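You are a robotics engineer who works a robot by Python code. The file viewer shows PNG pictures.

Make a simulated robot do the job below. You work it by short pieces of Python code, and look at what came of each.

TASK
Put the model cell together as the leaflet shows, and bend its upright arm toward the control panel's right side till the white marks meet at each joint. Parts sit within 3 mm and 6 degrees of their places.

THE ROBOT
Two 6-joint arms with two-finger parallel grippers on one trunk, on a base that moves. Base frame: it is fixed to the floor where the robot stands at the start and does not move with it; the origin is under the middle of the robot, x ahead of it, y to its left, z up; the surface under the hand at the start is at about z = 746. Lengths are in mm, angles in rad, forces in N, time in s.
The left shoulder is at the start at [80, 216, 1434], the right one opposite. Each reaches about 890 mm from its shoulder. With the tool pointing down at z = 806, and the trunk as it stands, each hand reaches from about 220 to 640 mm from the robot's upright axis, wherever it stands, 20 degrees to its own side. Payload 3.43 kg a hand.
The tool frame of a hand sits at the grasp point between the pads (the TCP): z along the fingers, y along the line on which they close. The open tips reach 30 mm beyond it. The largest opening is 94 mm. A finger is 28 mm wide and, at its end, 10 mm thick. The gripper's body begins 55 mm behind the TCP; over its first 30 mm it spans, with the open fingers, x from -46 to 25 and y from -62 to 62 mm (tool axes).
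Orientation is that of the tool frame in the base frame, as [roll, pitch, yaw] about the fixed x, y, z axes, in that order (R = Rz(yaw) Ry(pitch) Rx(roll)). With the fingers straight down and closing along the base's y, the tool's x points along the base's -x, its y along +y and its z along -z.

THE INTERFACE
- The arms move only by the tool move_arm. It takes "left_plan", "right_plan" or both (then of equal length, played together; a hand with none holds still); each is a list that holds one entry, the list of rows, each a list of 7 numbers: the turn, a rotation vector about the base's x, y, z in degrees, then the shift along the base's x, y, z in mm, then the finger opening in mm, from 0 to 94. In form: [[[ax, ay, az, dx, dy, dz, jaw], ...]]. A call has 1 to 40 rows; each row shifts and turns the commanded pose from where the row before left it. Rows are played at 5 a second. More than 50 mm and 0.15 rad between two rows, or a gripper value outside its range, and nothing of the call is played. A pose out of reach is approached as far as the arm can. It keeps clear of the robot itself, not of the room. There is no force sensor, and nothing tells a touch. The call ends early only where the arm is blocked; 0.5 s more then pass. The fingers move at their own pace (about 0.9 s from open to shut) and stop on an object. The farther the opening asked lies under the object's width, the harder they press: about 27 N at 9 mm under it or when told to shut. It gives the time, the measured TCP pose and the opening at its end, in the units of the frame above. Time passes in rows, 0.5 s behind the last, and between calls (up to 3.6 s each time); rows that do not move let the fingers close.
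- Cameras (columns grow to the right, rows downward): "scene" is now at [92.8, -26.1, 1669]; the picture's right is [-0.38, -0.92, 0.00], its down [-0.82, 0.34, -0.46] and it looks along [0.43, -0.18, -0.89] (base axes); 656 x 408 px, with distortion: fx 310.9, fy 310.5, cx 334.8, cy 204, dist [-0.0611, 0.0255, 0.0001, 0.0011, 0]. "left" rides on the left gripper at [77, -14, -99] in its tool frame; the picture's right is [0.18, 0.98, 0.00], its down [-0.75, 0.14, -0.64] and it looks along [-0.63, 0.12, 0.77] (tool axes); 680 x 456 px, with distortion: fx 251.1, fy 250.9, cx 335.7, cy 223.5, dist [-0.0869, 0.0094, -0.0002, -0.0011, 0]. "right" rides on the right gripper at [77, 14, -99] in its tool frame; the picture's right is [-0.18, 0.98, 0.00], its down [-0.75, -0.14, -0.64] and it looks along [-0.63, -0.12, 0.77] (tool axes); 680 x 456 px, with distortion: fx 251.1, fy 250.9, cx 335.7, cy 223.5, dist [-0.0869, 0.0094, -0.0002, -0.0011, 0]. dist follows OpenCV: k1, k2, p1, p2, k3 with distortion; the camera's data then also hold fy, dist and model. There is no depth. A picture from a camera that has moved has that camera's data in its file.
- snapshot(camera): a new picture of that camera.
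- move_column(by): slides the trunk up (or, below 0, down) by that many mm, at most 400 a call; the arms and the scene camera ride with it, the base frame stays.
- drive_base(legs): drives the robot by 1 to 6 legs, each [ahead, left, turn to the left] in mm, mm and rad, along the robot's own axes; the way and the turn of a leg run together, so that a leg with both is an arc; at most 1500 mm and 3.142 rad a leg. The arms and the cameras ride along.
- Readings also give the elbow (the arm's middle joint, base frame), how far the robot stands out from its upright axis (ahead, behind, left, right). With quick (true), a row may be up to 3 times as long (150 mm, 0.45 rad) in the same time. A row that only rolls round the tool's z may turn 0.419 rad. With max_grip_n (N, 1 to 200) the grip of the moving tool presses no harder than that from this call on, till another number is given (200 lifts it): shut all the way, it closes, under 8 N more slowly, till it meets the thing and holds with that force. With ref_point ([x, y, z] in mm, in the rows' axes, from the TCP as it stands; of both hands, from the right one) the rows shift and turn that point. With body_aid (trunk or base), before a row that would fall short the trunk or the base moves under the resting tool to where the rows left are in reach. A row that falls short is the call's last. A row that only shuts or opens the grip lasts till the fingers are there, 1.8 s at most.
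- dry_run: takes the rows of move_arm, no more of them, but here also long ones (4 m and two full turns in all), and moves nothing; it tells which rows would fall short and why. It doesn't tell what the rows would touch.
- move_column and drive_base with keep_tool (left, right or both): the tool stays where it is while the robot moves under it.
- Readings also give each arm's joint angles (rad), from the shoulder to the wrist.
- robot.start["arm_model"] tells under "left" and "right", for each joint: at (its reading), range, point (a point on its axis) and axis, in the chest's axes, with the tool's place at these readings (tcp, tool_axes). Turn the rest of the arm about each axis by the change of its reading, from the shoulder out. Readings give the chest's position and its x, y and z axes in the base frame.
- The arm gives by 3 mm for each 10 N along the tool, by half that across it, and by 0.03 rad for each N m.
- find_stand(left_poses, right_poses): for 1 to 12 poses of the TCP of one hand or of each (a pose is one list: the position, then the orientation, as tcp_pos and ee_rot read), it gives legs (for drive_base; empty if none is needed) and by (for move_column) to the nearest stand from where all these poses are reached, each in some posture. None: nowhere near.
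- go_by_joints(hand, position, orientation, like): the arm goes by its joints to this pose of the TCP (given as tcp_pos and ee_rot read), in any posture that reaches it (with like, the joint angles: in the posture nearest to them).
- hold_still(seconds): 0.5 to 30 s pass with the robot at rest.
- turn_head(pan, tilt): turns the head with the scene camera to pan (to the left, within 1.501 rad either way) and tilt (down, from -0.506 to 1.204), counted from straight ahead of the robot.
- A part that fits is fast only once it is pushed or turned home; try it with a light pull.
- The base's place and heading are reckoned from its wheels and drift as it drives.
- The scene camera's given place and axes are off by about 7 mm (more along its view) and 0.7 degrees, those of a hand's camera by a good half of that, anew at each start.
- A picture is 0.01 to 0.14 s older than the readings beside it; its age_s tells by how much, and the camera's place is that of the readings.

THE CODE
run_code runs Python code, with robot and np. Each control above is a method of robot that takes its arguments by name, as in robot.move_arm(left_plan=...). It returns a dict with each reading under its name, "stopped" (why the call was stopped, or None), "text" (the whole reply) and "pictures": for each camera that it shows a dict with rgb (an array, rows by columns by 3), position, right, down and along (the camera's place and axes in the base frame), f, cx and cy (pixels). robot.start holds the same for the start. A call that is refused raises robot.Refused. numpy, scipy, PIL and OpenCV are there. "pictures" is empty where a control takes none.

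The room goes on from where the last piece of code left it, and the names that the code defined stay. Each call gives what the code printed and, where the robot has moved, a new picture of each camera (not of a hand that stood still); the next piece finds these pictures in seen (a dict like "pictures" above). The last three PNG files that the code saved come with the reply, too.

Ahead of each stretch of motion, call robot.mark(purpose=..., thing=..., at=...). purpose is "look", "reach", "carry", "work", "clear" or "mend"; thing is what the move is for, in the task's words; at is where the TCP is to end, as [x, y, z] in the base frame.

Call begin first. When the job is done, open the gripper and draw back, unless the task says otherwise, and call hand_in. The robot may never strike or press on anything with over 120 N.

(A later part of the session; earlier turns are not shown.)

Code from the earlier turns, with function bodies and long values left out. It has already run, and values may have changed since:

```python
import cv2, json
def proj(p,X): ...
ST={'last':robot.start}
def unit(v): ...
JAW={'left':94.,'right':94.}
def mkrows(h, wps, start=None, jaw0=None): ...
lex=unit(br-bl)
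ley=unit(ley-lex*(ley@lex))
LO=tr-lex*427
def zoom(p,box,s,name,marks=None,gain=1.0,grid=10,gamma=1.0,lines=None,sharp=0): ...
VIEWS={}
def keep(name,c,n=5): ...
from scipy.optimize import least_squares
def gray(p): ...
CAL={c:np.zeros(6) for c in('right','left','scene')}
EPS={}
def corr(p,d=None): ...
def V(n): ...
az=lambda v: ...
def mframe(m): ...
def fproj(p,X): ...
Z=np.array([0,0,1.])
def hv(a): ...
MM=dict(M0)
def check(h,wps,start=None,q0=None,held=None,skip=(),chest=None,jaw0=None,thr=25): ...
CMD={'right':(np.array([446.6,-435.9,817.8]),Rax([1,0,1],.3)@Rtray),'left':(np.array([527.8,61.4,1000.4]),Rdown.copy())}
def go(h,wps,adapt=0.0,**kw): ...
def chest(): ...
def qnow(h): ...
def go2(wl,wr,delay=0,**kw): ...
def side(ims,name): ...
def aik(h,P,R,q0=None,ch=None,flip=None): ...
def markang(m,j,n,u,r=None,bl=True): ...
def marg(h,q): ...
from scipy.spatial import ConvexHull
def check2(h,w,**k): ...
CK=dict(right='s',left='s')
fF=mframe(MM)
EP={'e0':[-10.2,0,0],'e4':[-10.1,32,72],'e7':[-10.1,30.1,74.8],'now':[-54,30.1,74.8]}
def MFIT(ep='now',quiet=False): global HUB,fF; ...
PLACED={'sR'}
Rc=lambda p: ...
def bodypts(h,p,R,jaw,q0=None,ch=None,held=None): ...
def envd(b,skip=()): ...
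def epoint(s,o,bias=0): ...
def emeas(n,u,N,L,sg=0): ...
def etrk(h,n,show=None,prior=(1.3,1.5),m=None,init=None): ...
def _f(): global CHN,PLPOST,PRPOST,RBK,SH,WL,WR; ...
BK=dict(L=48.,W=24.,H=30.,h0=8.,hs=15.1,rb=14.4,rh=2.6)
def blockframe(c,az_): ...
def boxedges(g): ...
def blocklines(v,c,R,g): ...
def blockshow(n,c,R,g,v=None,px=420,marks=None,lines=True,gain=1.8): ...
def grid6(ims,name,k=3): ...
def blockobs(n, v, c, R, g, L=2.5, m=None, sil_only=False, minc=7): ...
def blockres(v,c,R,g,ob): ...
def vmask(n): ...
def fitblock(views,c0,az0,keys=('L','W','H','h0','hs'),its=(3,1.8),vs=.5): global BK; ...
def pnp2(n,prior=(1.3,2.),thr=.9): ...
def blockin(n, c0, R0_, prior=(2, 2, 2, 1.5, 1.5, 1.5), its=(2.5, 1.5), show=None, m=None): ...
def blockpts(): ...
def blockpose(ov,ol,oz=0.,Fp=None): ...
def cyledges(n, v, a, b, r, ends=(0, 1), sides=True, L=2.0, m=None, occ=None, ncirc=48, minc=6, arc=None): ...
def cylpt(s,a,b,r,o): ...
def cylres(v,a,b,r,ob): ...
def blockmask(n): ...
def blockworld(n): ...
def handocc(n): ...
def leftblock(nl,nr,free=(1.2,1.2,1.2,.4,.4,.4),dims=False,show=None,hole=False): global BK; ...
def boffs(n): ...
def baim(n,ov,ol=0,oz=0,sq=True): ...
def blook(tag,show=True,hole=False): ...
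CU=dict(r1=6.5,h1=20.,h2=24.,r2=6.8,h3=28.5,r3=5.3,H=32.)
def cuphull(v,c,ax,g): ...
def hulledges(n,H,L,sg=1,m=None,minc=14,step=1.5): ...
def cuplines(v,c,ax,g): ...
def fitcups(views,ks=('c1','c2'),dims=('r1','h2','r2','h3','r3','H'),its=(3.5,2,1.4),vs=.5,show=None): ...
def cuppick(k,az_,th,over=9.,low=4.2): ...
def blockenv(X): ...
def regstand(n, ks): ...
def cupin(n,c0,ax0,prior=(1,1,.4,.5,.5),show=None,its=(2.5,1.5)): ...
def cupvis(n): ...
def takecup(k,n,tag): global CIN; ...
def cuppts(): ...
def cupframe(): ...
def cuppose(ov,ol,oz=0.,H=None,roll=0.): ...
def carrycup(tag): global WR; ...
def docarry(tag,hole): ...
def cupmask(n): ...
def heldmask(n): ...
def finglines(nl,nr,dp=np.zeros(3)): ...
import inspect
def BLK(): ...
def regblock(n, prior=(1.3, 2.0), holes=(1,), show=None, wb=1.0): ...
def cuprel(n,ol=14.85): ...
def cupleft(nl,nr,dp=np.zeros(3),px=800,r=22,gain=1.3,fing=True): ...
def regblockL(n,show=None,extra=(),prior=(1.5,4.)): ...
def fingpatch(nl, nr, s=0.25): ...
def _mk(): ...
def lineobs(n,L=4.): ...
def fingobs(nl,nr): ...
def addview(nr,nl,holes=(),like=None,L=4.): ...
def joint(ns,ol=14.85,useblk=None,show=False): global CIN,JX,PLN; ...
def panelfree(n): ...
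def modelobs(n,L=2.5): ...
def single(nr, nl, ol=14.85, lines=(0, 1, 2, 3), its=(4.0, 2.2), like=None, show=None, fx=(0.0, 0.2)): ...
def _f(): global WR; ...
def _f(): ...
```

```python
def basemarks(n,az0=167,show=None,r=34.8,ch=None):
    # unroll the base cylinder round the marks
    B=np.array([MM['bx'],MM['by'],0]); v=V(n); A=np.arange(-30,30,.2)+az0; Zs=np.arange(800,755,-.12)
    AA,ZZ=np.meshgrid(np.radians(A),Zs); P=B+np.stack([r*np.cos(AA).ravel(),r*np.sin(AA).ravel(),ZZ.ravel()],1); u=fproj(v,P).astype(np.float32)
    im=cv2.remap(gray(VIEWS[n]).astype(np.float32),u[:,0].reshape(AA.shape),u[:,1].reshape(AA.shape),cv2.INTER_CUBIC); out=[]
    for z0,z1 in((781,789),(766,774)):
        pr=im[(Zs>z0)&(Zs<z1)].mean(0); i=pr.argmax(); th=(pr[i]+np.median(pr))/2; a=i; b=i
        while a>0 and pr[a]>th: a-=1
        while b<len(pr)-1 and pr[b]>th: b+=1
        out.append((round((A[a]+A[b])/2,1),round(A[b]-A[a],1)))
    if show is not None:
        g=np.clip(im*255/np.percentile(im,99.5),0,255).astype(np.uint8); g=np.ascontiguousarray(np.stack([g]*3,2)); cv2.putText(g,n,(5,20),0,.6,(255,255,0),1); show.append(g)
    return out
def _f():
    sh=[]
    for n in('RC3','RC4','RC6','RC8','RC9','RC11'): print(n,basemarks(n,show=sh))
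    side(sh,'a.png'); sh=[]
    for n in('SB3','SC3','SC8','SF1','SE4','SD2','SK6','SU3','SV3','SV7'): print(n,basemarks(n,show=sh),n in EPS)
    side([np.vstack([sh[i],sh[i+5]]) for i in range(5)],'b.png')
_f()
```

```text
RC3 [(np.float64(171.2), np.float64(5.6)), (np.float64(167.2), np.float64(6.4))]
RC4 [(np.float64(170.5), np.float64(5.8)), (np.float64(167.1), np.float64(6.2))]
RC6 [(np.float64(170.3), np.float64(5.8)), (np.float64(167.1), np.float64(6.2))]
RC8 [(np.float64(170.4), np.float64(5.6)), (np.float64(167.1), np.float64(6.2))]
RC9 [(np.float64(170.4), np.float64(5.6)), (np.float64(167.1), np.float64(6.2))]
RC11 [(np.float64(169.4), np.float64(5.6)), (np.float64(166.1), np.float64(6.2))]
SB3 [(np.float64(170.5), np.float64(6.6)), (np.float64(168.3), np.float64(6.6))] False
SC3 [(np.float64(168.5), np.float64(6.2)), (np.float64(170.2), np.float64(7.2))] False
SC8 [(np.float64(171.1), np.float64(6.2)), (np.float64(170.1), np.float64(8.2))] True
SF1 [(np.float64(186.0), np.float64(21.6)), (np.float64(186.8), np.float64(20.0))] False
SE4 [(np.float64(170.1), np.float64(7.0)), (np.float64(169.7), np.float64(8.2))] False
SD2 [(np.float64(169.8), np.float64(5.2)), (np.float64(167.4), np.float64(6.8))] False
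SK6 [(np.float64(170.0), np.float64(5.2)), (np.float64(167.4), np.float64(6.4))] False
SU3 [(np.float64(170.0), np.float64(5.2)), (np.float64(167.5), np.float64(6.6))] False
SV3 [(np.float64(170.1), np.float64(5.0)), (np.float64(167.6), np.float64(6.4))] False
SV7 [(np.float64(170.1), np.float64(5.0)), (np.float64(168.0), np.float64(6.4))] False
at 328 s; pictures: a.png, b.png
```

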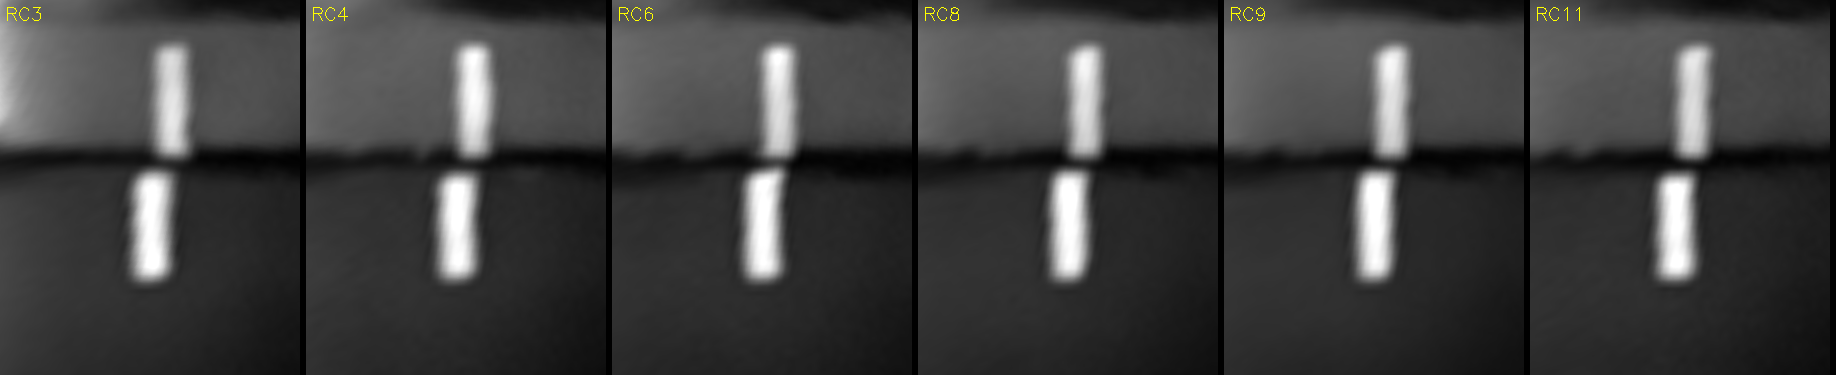

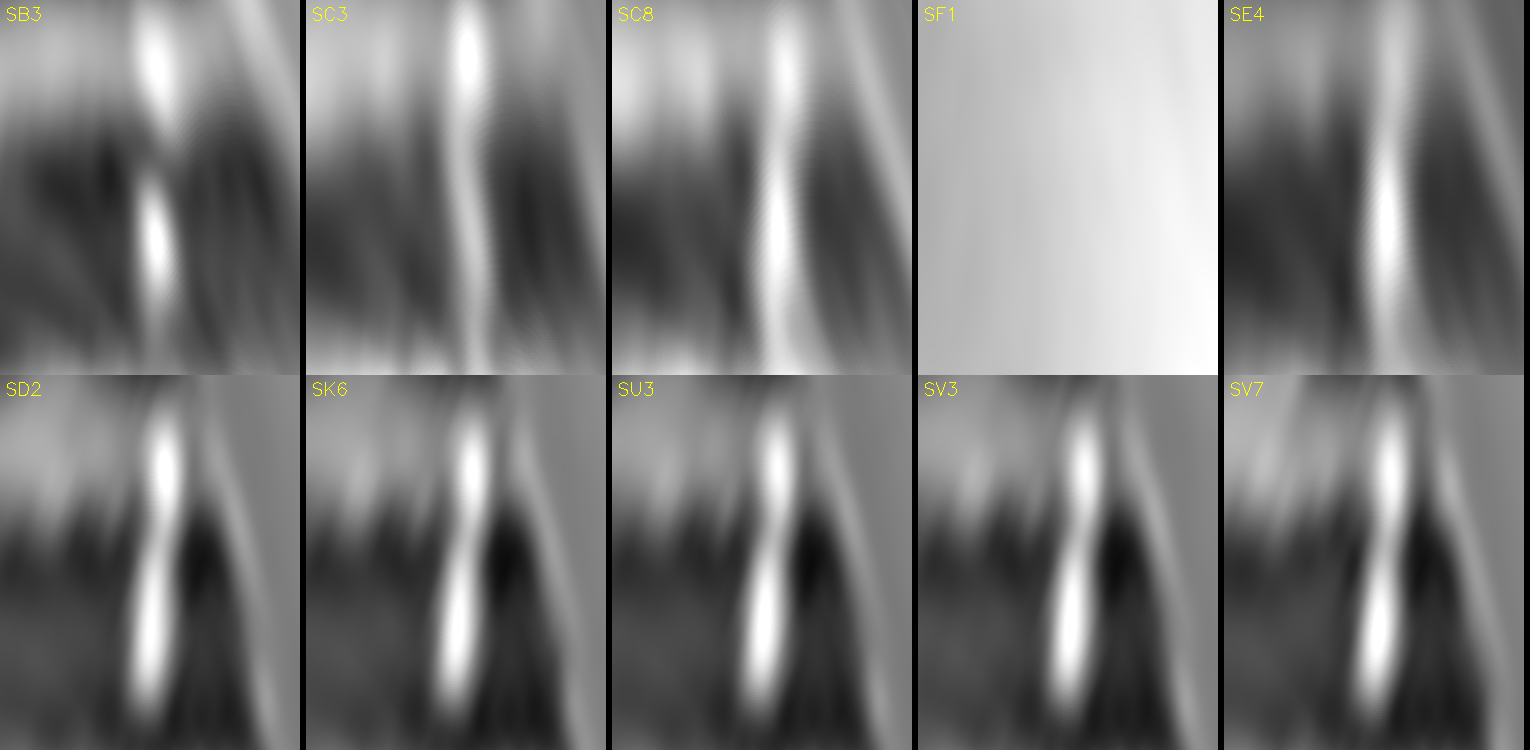

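```python
def _f():
    B=np.array([MM['bx'],MM['by'],0]); ims=[]
    for n in('RC4','RC9','RC11','RV3','RU3','RE7'):
        v=V(n); print(n,'camera azimuth',round(az(v['position']-B),1),'dist',np.linalg.norm((v['position']-B)[:2]).round(0),'z',v['position'][2].round(0))
        for z in(765,772,783,788):
            rs=[]
            for sg in(1,-1):
                X,T,nn=epoint(('s','b',B+Z*z,Z,34.,sg),v['position']); u,u2=fproj(v,np.array([X,X+nn])); k=np.linalg.norm(u2-u)
                if not(8<u[0]<670 and 8<u[1]<262): rs.append(None); continue
                e=emeas(n,u,unit(u2-u),5*k); rs.append(None if e is None else (round(34+e[0]/k,2),int(e[2])))
            print('  z',z,rs)
    for n in('RC9','RV3'):
        u=proj(V(n),B+Z*780)[0]; r=70 if n=='RC9' else 40; ims.append(zoom(VIEWS[n],(u[0]-r,u[1]-r,u[0]+r,u[1]+r),400/r,None,gain=2.2,gamma=.8,grid=20))
    side(ims,'a.png')
_f()
```

```text
RC4 camera azimuth -163.6 dist 222.0 z 854.0
  z 765 [(np.float64(34.54), 41), (np.float64(36.12), 41)]
  z 772 [None, (np.float64(36.09), 57)]
  z 783 [None, (np.float64(34.23), 52)]
  z 788 [None, (np.float64(34.17), 54)]
RC9 camera azimuth -164.6 dist 214.0 z 854.0
  z 765 [(np.float64(34.49), 39), (np.float64(36.19), 37)]
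  z 772 [None, (np.float64(35.99), 18)]
  z 783 [None, (np.float64(33.43), 15)]
  z 788 [None, (np.float64(33.76), 19)]
RC11 camera azimuth -164.7 dist 212.0 z 852.0
  z 765 [None, (np.float64(36.71), 36)]
  z 772 [None, (np.float64(36.65), 27)]
  z 783 [(np.float64(31.46), 10), (np.float64(33.8), 12)]
  z 788 [(np.float64(31.86), 60), (np.float64(34.35), 20)]
RV3 camera azimuth -78.6 dist 416.0 z 910.0
  z 765 [(np.float64(35.62), 62), (np.float64(34.23), 74)]
  z 772 [(np.float64(35.49), 54), (np.float64(33.92), 75)]
  z 783 [(np.float64(35.56), 27), (np.float64(34.01), 32)]
  z 788 [(np.float64(33.57), 36), (np.float64(32.07), 37)]
RU3 camera azimuth -78.0 dist 415.0 z 912.0
  z 765 [(np.float64(35.84), 56), (np.float64(34.04), 82)]
  z 772 [(np.float64(35.91), 55), (np.float64(33.7), 83)]
  z 783 [(np.float64(36.16), 24), (np.float64(33.64), 36)]
  z 788 [(np.float64(33.89), 28), (np.float64(31.85), 37)]
RE7 camera azimuth -148.0 dist 202.0 z 961.0
  z 765 [None, (np.float64(36.46), 17)]
  z 772 [None, (np.float64(37.06), 27)]
  z 783 [None, (np.float64(36.15), 46)]
  z 788 [None, (np.float64(35.12), 44)]
at 328 s; pictures: a.png
```

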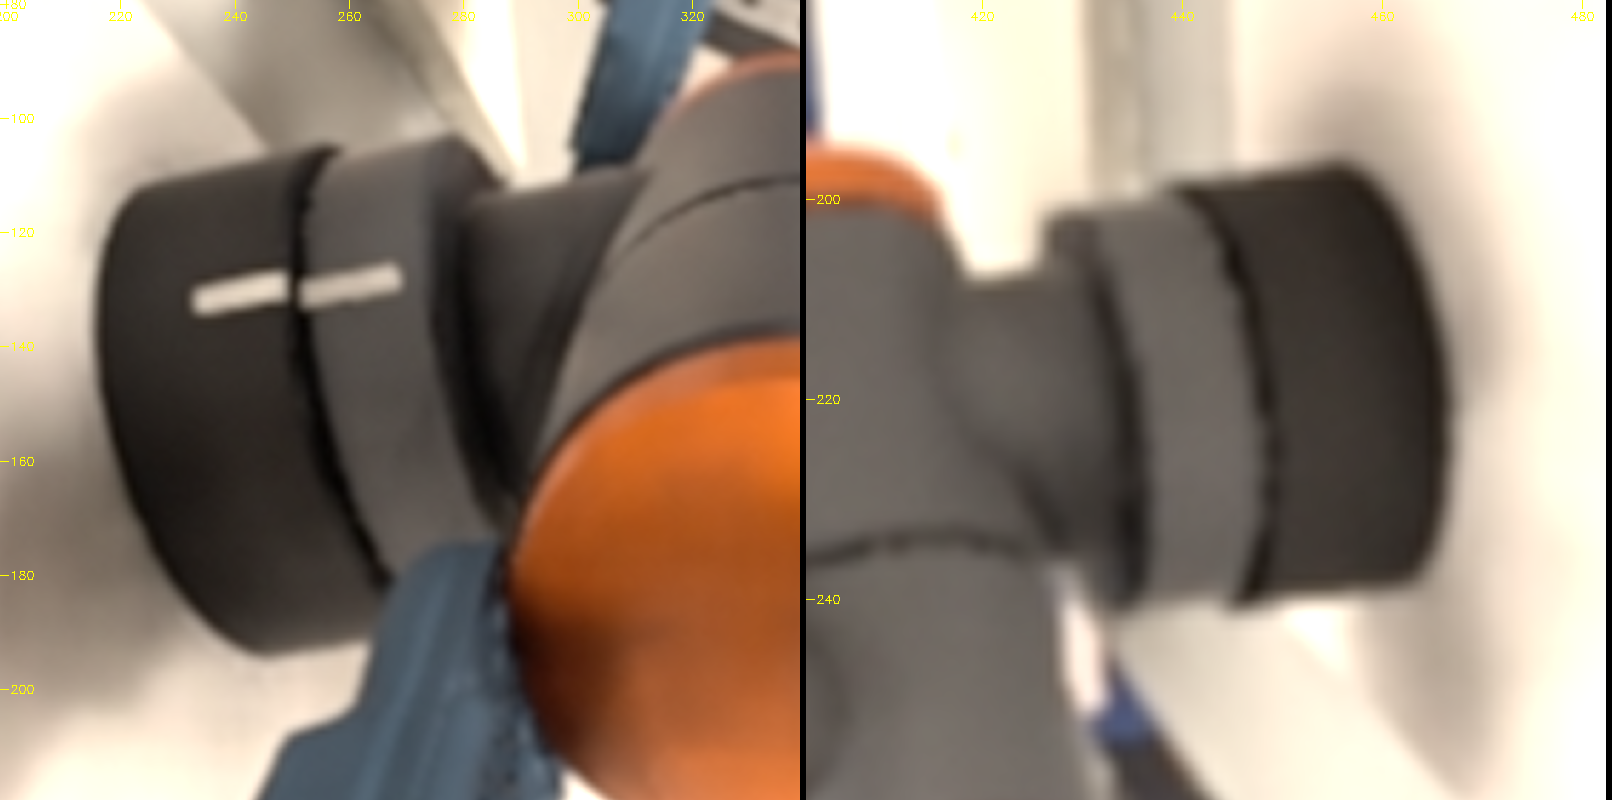

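```python
def _f():
    global WR
    for n in('RC4','RC9','RC11','SD2','SK6','SV3','SV7'):
        a=basemarks(n,r=33.3)[0][0]; b=basemarks(n,r=35.4)[1][0]; print(n,a,b,round(a-b,1))
    d3,l=fF['d3'],fF['l']; pc,Rc_=CMD['right']
    WR=[(pc-l*5+d3*2,Rc_,30,50),(pc-l*20+d3*4,Rc_,34,50),(pc-l*48+d3*5,Rc_,46,50),(pc-l*76+d3*3,Rc_,60,50),(pc-l*90+d3*1,Rc_,66,50)]
    check2('right',WR,jaw0=30); print(robot.dry_run(right_plan=[mkrows('right',WR,start=CMD['right'])])['text'][:300])
_f()
```

```text
RC4 169.0 167.7 1.3
RC9 168.8 167.7 1.1
RC11 167.8 166.7 1.1
SD2 168.9 167.7 1.2
SK6 169.1 167.6 1.5
SV3 169.3 167.8 1.5
SV7 169.2 168.2 1.0
5 rows; max dq/row 0.06; limit margin 0.15; q end [ 0.3   0.17 -0.    1.72  1.63 -1.75 -2.83] 
  near: [((2.5, 0), ('finger', 'block'))]
  margin 0.15 joint 6 row 0
every row is in reach
at 328 s; pictures: scene
```

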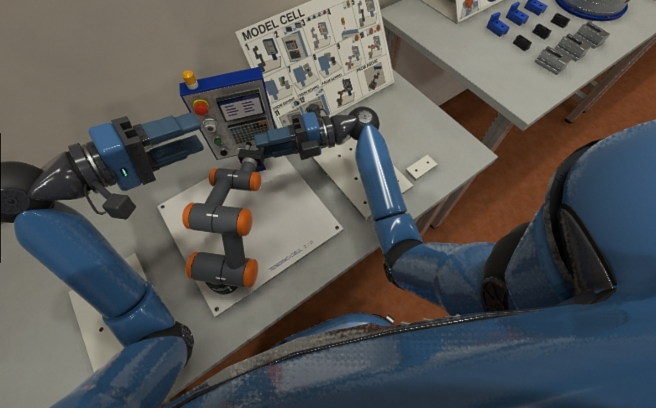

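```python
def _f():
    robot.mark(purpose='clear',thing='finished tool block with its two cups',at=[float(x) for x in WR[-1][0]])
    go('right',WR); keep('RZ1','right',12); keep('LZ1','left',12); keep('SZ1','scene',12)
    side([zoom(VIEWS['RZ1'],(260,50,480,270),3.8,None,gain=2.2,gamma=.8,grid=20),zoom(VIEWS['LZ1'],(420,85,560,230),5.8,None,gain=1.3,gamma=.8,sharp=.5,grid=20)],'a.png')
    side([zoom(VIEWS['SZ1'],(150,55,350,325),3.6,None,gain=1.4,sharp=.5,grid=20),zoom(VIEWS['LZ1'],(290,130,530,290),4.5,None,gain=1.2,grid=20)],'b.png')
_f()
```

```text
right at [ 500.35 -317.32  922.04] err [-1.64 -4.18  3.25] rot err [-0.16  0.38  0.24] gap 66.4 q [0.312, 0.178, 0.0, 1.723, 1.627, -1.763, -2.81] t 329.3 chest z 1205.4
at 329 s; pictures: scene, right, a.png, b.png
```

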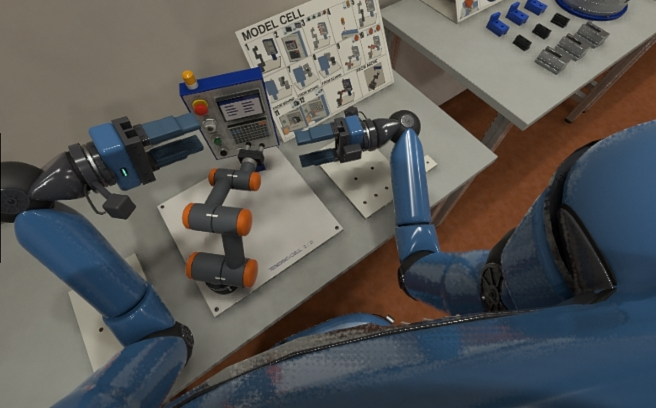

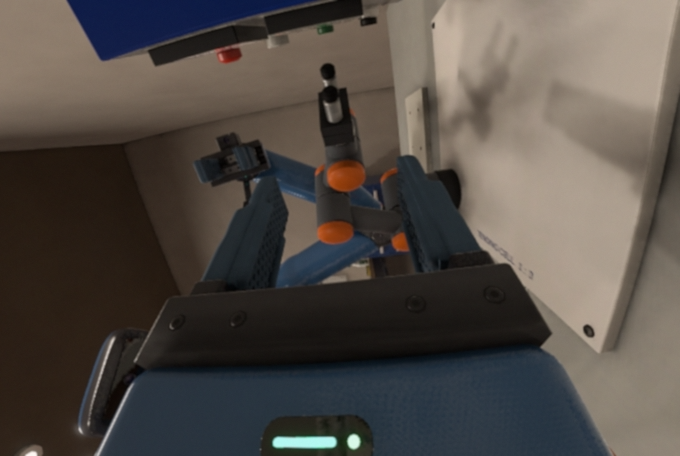

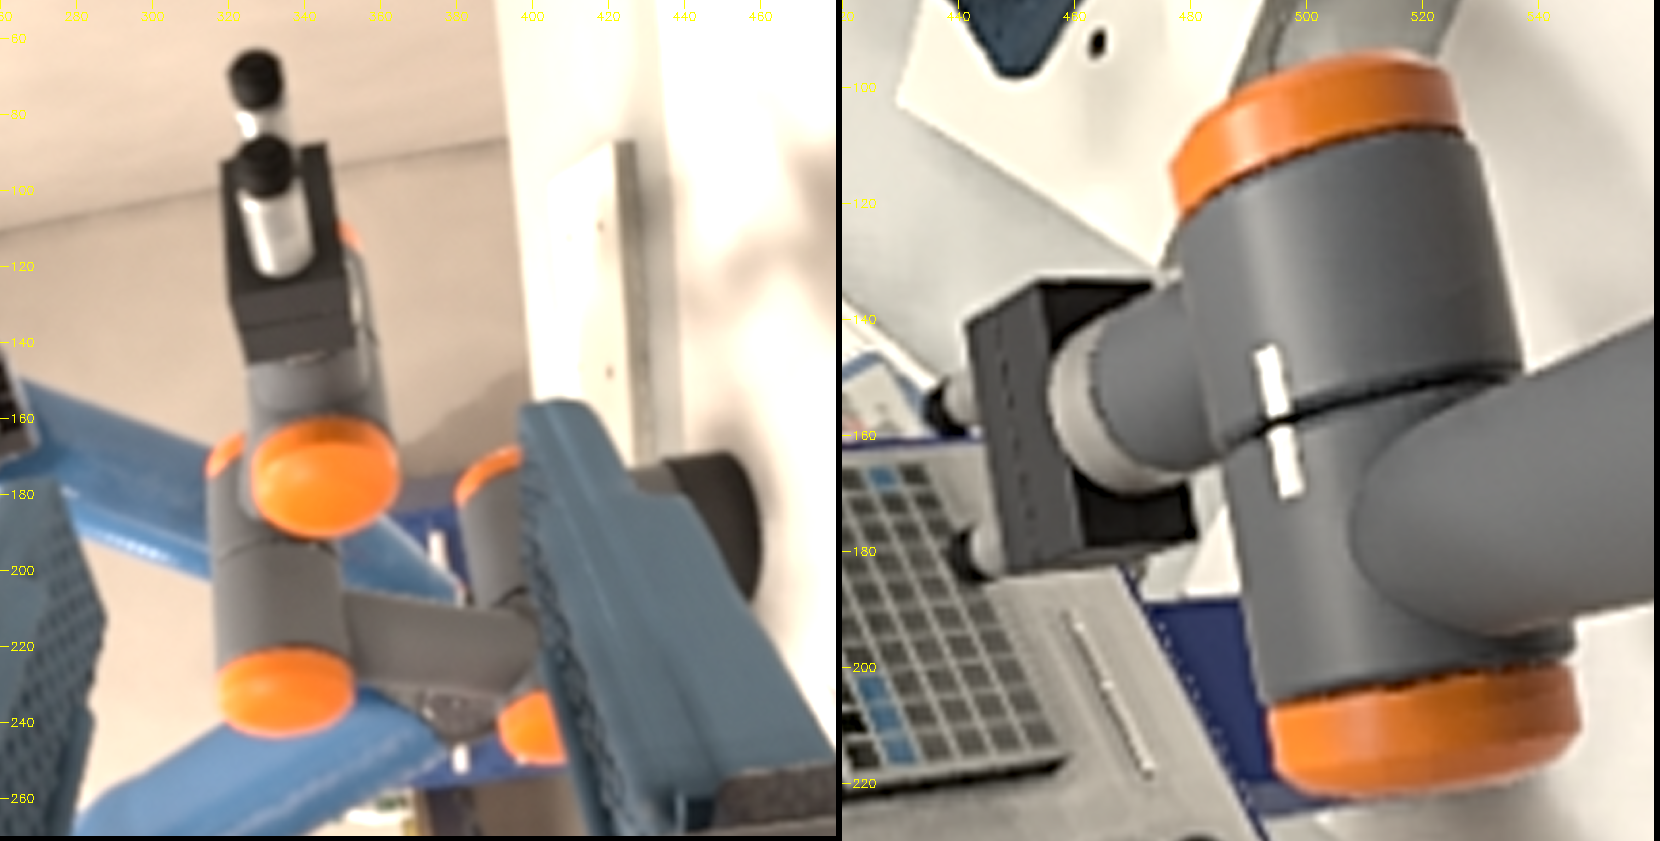

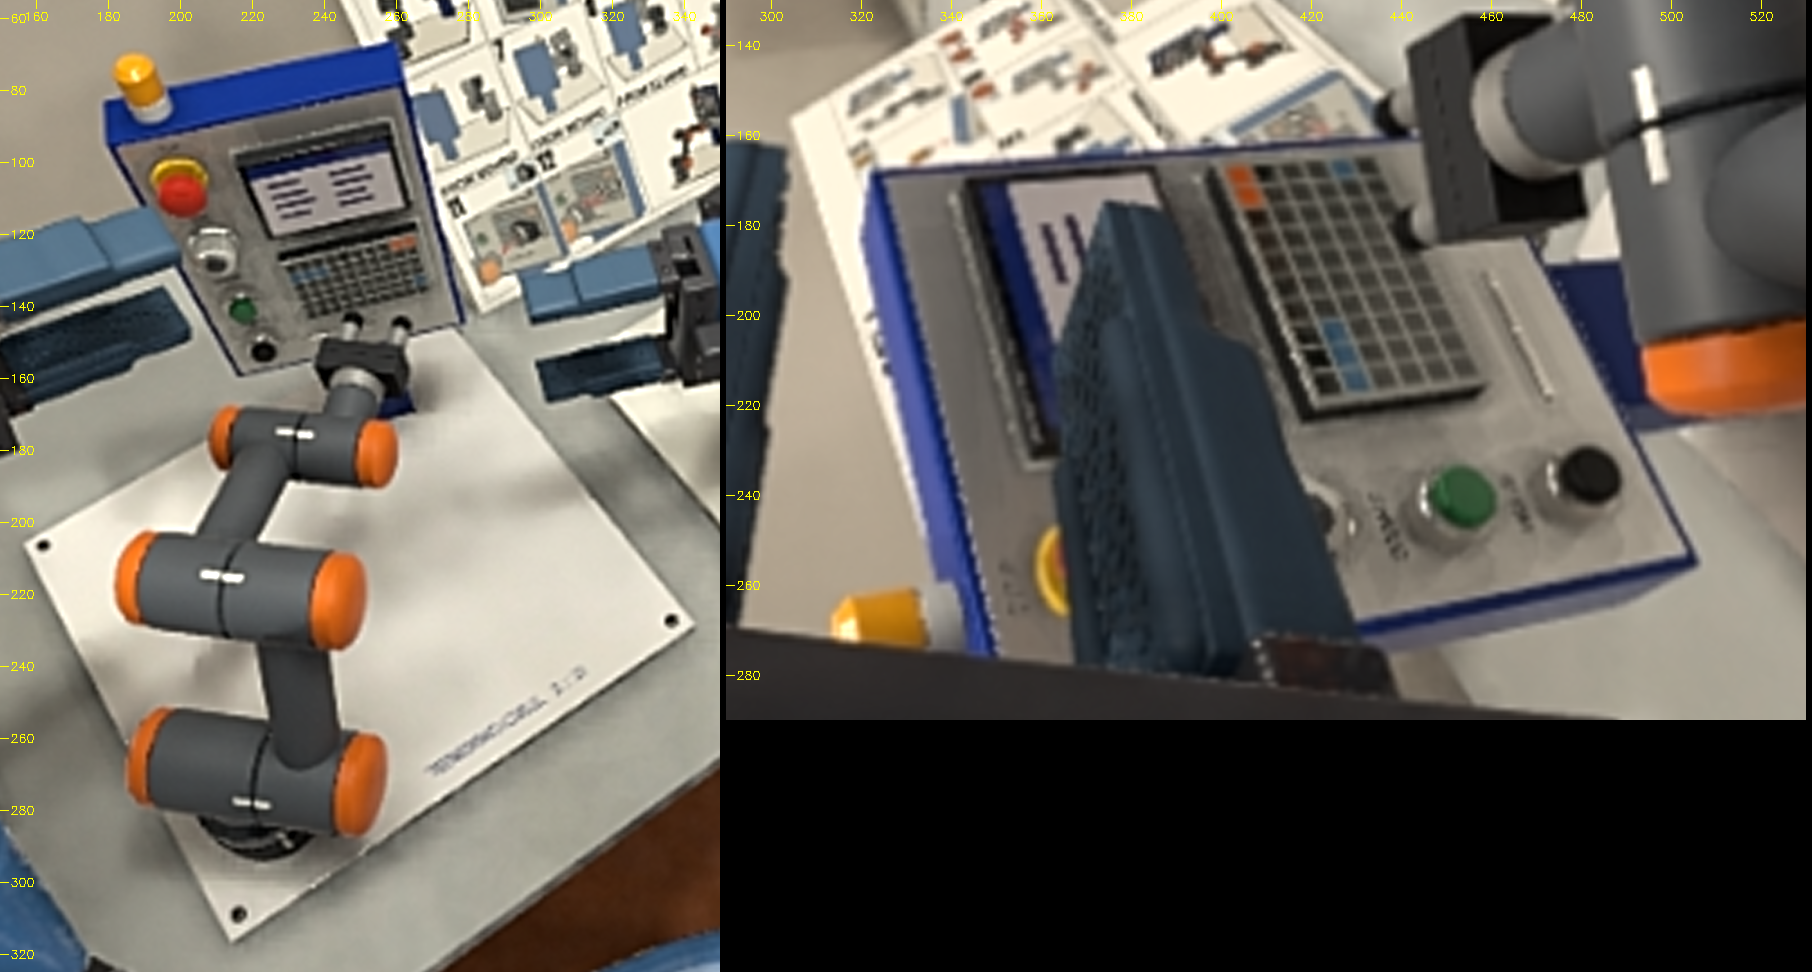

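```python
def jointmarks(n,j,r,show=None,a0=0):
    f=mframe(MM); c=f[j]; l=f['l']; v=V(n); lj={'S':-30.4,'E':-30.,'W':-24.4}[j]
    A=np.arange(-25,25,.2)+a0; Ls=np.arange(-20,20,.12)+lj; AA,LL=np.meshgrid(np.radians(A),Ls)
    P=c+LL.ravel()[:,None]*l+r*(np.cos(AA).ravel()[:,None]*Z+np.sin(AA).ravel()[:,None]*f['v']); u=fproj(v,P).astype(np.float32)
    im=cv2.remap(gray(VIEWS[n]).astype(np.float32),u[:,0].reshape(AA.shape),u[:,1].reshape(AA.shape),cv2.INTER_CUBIC); out=[]
    for s0,s1 in((-11,-4),(4,11)):
        pr=im[(Ls>lj+s0)&(Ls<lj+s1)].mean(0); i=pr.argmax(); th=(pr[i]+np.median(pr))/2; a=b=i
        while a>0 and pr[a]>th: a-=1
        while b<len(pr)-1 and pr[b]>th: b+=1
        out.append((round(float(A[a]+A[b])/2,1),round(float(A[b]-A[a]),1)))
    if show is not None:
        g=np.clip(im*255/np.percentile(im,99.5),0,255).astype(np.uint8); g=np.ascontiguousarray(np.stack([g]*3,2)); cv2.putText(g,n+' '+j,(5,20),0,.6,(255,255,0),1); show.append(g)
    return out
def _f():
    etrk('left','LZ1',init=EPS['LV5'],prior=(1.,2.)); sh=[]
    for n,j,u in(('LZ1','W',(495.5,157.5)),('LZ1','E',(629,72)),('SZ1','W',(232,175)),('SZ1','E',(212,215)),('SZ1','S',(220,278))):
        a=markang(MM,j,n,np.array(u,float),bl=False); print(n,j,a,jointmarks(n,j,MM['r'+j]+.2,sh,a[0]))
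    print('base',basemarks('SZ1',r=33.3)[0],basemarks('SZ1',r=35.4)[1])
    EPS['RZ1']=EPS['RV3']*.5; c,R=BLK(); p=VIEWS['RZ1']; e=EPS['RZ1'].copy(); m=lambda u:not(320<u[0]<344 and u[1]<124)
    for L in(4,2):
        oe,_=blockobs('RZ1',corr(p,CAL['right']+e),c,R,BK,L=L,m=m); e=least_squares(lambda e:np.r_[blockres(corr(p,CAL['right']+e),c,R,BK,(oe,[])),e/np.repeat([1.3,2],3)],e,loss='cauchy').x
    EPS['RZ1']=e; v=V('RZ1'); Ls=[]
    for s in(1,-1): Ls+=cuplines(v,c+R@np.array([s*BK['hs'],0,BK['H']]),R[:,2],CU)
    sh.append(zoom(p,(300,55,365,150),8,None,gain=2.2,gamma=.8,lines=Ls+blocklines(v,c,R,BK)[:-4])); side(sh,'a.png')
    # the leaflet, flattened from the sharpest older views
    xs=np.arange(0,430,.27); ys=np.arange(302,0,-.27); XX,YY=np.meshgrid(xs,ys); P=LO+XX.ravel()[:,None]*lex+YY.ravel()[:,None]*ley; ims=[]
    sc=[]
    for n in VIEWS:
        if n[0]=='S': continue
        v=V(n); C=LO+np.array([[30,30],[400,30],[30,270],[400,270],[215,150]])@np.array([lex,ley]); d=C-v['position']
        if (d@v['along']).min()<50: continue
        u=fproj(v,C)
        if u[:,0].min()>0 and u[:,0].max()<680 and u[:,1].min()>0 and u[:,1].max()<270: sc.append((round(ConvexHull(u).volume),n))
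    print(sorted(sc)[::-1][:8])
    n=sorted(sc)[-1][1]; u=fproj(V(n),P).astype(np.float32); im=cv2.remap(VIEWS[n]['rgb'],u[:,0].reshape(XX.shape),u[:,1].reshape(XX.shape),cv2.INTER_CUBIC); side([im],'b.png')
    u=fproj(V('SZ1'),P).astype(np.float32); im=cv2.remap(VIEWS['SZ1']['rgb'],u[:,0].reshape(XX.shape),u[:,1].reshape(XX.shape),cv2.INTER_CUBIC); side([cv2.resize(im,None,fx=.6,fy=.6)],'c.png')
_f()
```

```text
LZ1 275 edges, median |r| 0.10 px; 0 points [] eps [ 0.31 -1.23 -0.86  0.62 -0.99  3.73]
LZ1 W (np.float64(-12.9), np.float64(-27.4), np.True_) [(-13.3, 8.0), (-12.7, 9.2)]
LZ1 E (np.float64(-9.6), np.float64(-30.8), np.True_) [(-10.5, 7.0), (-10.1, 7.0)]
SZ1 W (np.float64(-13.9), np.float64(-27.7), np.True_) [(-15.8, 11.0), (-14.6, 10.6)]
SZ1 E (np.float64(-11.6), np.float64(-30.9), np.True_) [(-11.7, 8.2), (-11.5, 8.6)]
SZ1 S (np.float64(-53.0), np.float64(-29.1), np.True_) [(-53.2, 8.8), (-53.3, 9.0)]
base (np.float64(168.9), np.float64(5.4)) (np.float64(167.5), np.float64(6.2))
[(9915, 'LW9'), (9823, 'LN1'), (9803, 'LW8'), (9641, 'LW7'), (9310, 'LW6'), (9105, 'LK9'), (9081, 'LU8'), (9062, 'LV6')]
at 329 s; pictures: a.png, b.png, c.png
```

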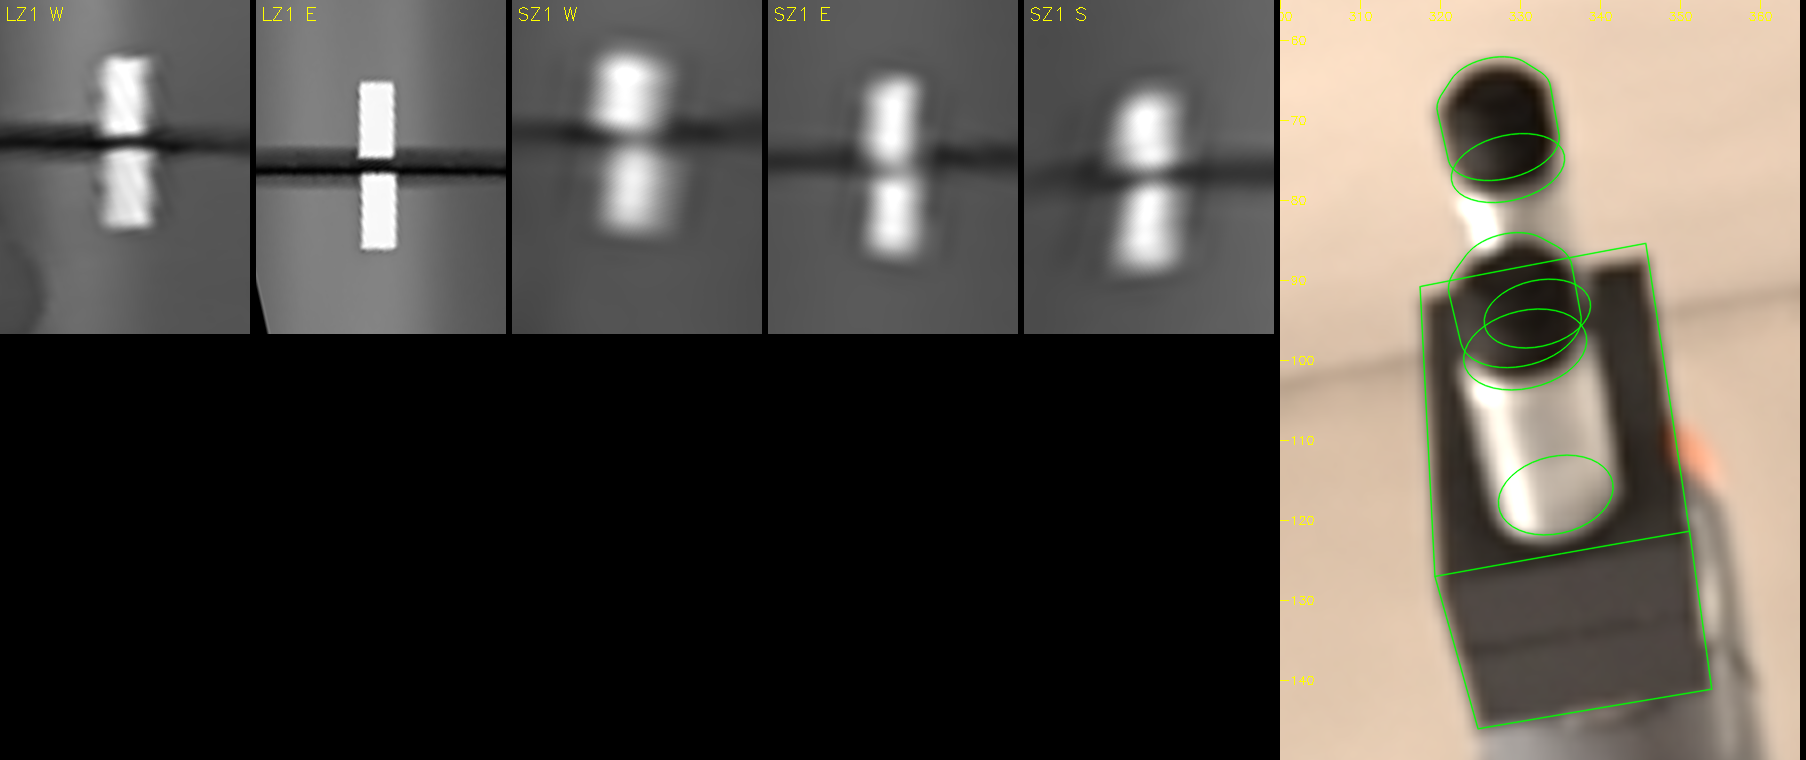

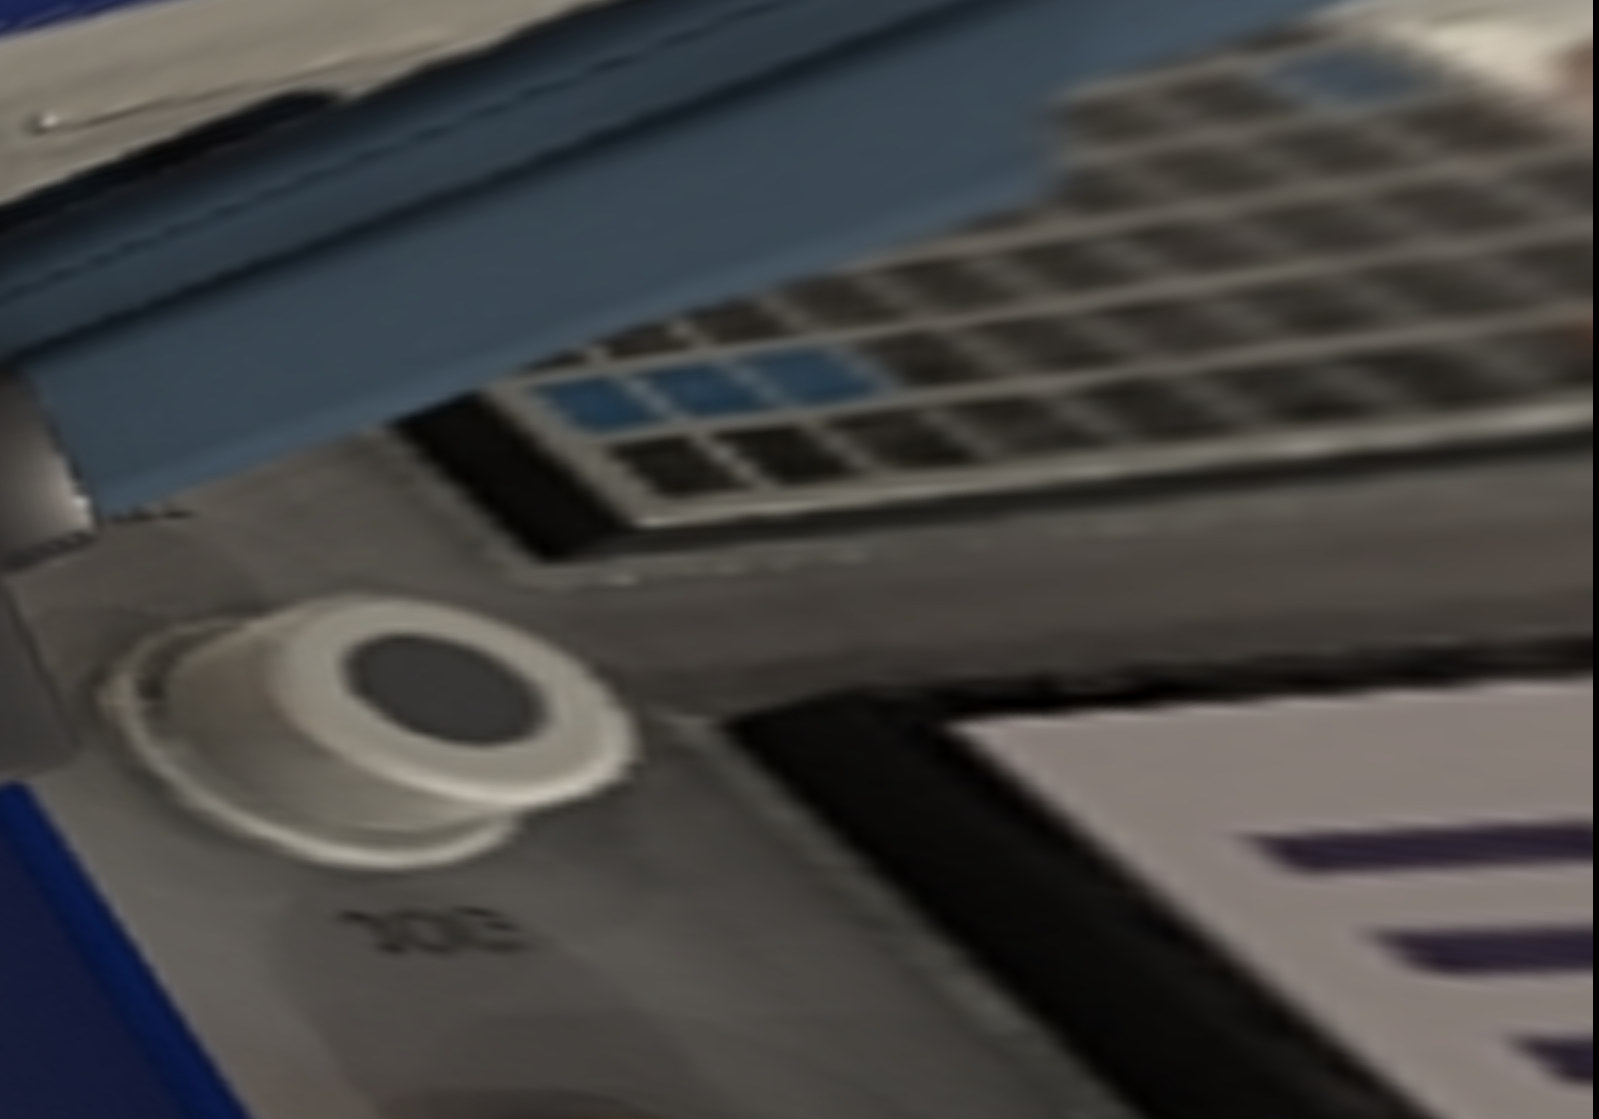

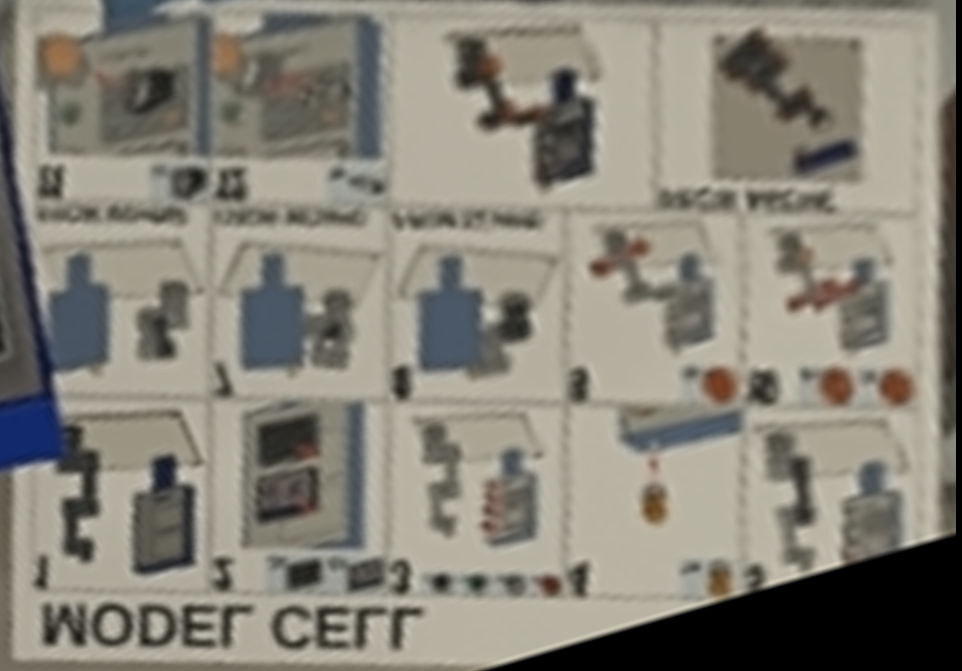

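```python
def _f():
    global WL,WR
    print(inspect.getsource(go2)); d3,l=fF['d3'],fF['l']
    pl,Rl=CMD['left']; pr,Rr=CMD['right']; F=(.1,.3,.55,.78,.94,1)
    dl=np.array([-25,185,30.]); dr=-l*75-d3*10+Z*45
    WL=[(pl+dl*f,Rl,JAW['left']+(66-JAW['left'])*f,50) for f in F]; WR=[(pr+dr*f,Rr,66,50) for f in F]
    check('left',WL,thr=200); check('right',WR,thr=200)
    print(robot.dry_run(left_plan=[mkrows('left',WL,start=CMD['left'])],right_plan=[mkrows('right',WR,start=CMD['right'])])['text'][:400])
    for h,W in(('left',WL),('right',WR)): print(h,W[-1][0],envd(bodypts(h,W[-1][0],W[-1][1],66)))
_f()
```

```text
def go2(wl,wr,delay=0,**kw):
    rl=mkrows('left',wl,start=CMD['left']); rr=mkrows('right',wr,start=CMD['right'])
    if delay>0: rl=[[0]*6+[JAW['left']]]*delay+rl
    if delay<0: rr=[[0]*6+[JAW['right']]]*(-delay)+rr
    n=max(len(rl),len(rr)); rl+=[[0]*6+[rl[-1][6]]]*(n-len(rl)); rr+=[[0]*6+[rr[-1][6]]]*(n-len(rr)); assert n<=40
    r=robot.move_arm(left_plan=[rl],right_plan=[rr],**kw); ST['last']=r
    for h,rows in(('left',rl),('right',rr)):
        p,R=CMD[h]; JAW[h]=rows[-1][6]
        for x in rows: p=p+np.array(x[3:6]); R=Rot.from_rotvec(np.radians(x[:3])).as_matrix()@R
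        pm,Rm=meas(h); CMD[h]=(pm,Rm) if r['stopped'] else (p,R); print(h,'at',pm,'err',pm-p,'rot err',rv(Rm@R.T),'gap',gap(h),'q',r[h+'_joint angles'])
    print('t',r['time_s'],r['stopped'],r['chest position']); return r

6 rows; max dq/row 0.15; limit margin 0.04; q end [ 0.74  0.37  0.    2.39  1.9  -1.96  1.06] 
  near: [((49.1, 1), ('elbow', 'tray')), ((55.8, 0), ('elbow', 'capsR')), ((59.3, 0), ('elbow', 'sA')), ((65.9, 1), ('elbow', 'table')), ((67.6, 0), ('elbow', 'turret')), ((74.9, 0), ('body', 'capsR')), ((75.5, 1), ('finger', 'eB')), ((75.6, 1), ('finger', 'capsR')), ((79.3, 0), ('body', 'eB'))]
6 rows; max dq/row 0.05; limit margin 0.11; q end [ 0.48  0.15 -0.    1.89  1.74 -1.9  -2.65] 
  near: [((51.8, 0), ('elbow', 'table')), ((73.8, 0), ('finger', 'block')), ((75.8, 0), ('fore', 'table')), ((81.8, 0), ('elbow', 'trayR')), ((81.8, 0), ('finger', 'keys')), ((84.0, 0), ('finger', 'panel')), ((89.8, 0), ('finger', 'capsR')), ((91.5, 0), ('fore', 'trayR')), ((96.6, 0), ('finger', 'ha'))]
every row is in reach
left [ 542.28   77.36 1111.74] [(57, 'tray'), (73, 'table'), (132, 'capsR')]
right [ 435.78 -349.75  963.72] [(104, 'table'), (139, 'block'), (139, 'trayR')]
at 329 s; pictures: scene
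```

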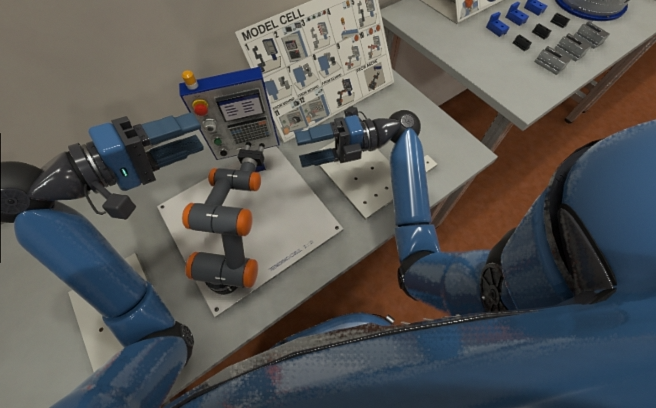

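```python
def _f():
    global WL
    pl,Rl=CMD['left']; F=(.1,.3,.55,.78,.94,1); ch=chest(); best=None
    for dl in([0,130,70],[15,130,60],[0,110,90],[20,140,80],[30,140,50]):
        q=aik('left',pl+np.array(dl,float),Rl,qnow('left'),ch)[0]; m=float(marg('left',q[None]).min()); print(dl,q,round(m,2))
        if best is None or m>best[0]: best=(m,np.array(dl,float))
    WL=[(pl+best[1]*f,Rl,JAW['left']+(66-JAW['left'])*f,50) for f in F]; check('left',WL,thr=120)
    t=robot.dry_run(left_plan=[mkrows('left',WL,start=CMD['left'])],right_plan=[mkrows('right',WR,start=CMD['right'])])['text']; print(t[:200]); d=envd(bodypts('left',WL[-1][0],Rl,66)); print(d)
    if 'every row' in t and best[0]>.1 and d[0][0]>45:
        robot.mark(purpose='clear',thing='finished model cell',at=[float(x) for x in WR[-1][0]])
        go2(WL,WR); keep('SZ2','scene',12); keep('LZ2','left',8); keep('RZ2','right',8)
        side([zoom(VIEWS['SZ2'],(150,55,350,325),3.6,None,gain=1.4,sharp=.5,grid=20),zoom(VIEWS['LZ2'],(280,0,640,270),3.2,None,gain=1.2,grid=0)],'a.png')
_f()
```

```text
[0, 130, 70] [ 0.56  0.5   0.    2.36  1.76 -1.88  1.15] 0.13
[15, 130, 60] [ 0.55  0.49  0.    2.31  1.74 -1.89  1.09] 0.12
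[0, 110, 90] [ 0.49  0.56  0.    2.37  1.72 -1.85  1.22] 0.15
[20, 140, 80] [ 0.58  0.56  0.    2.29  1.78 -1.89  1.14] 0.12
[30, 140, 50] [ 0.57  0.49  0.    2.25  1.74 -1.91  1.03] 0.1
6 rows; max dq/row 0.10; limit margin 0.15; q end [ 0.49  0.56  0.    2.37  1.72 -1.85  1.22] 
  near: [((51.0, 0), ('elbow', 'tray')), ((54.1, 0), ('elbow', 'capsR')), ((57.3, 0), ('elbow', 'sA')), ((65.9, 0), ('elbow', 'turret')), ((68.5, 0), ('elbow', 'table')), ((77.5, 0), ('body', 'capsR')), ((81.5, 0), ('body', 'eB')), ((82.9, 0), ('fore', 'capsR')), ((83.1, 0), ('elbow', 'sB'))]
every row is in reach
[(91, 'tray'), (104, 'capsR'), (110, 'sA')]
left at [ 566.42   -1.41 1170.92] err [-0.87 -3.77 -0.82] rot err [0.23 0.03 0.43] gap 65.8 q [0.48, 0.559, 0.0, 2.374, 1.7, -1.852, 1.223]
right at [ 434.49 -354.42  966.03] err [-1.29 -4.67  2.3 ] rot err [-0.13  0.33  0.29] gap 66.4 q [0.494, 0.168, 0.0, 1.881, 1.745, -1.913, -2.637]
t 331.5 None [106.0, 13.5, 1205.4]
at 331 s; pictures: scene, right, left, a.png
```

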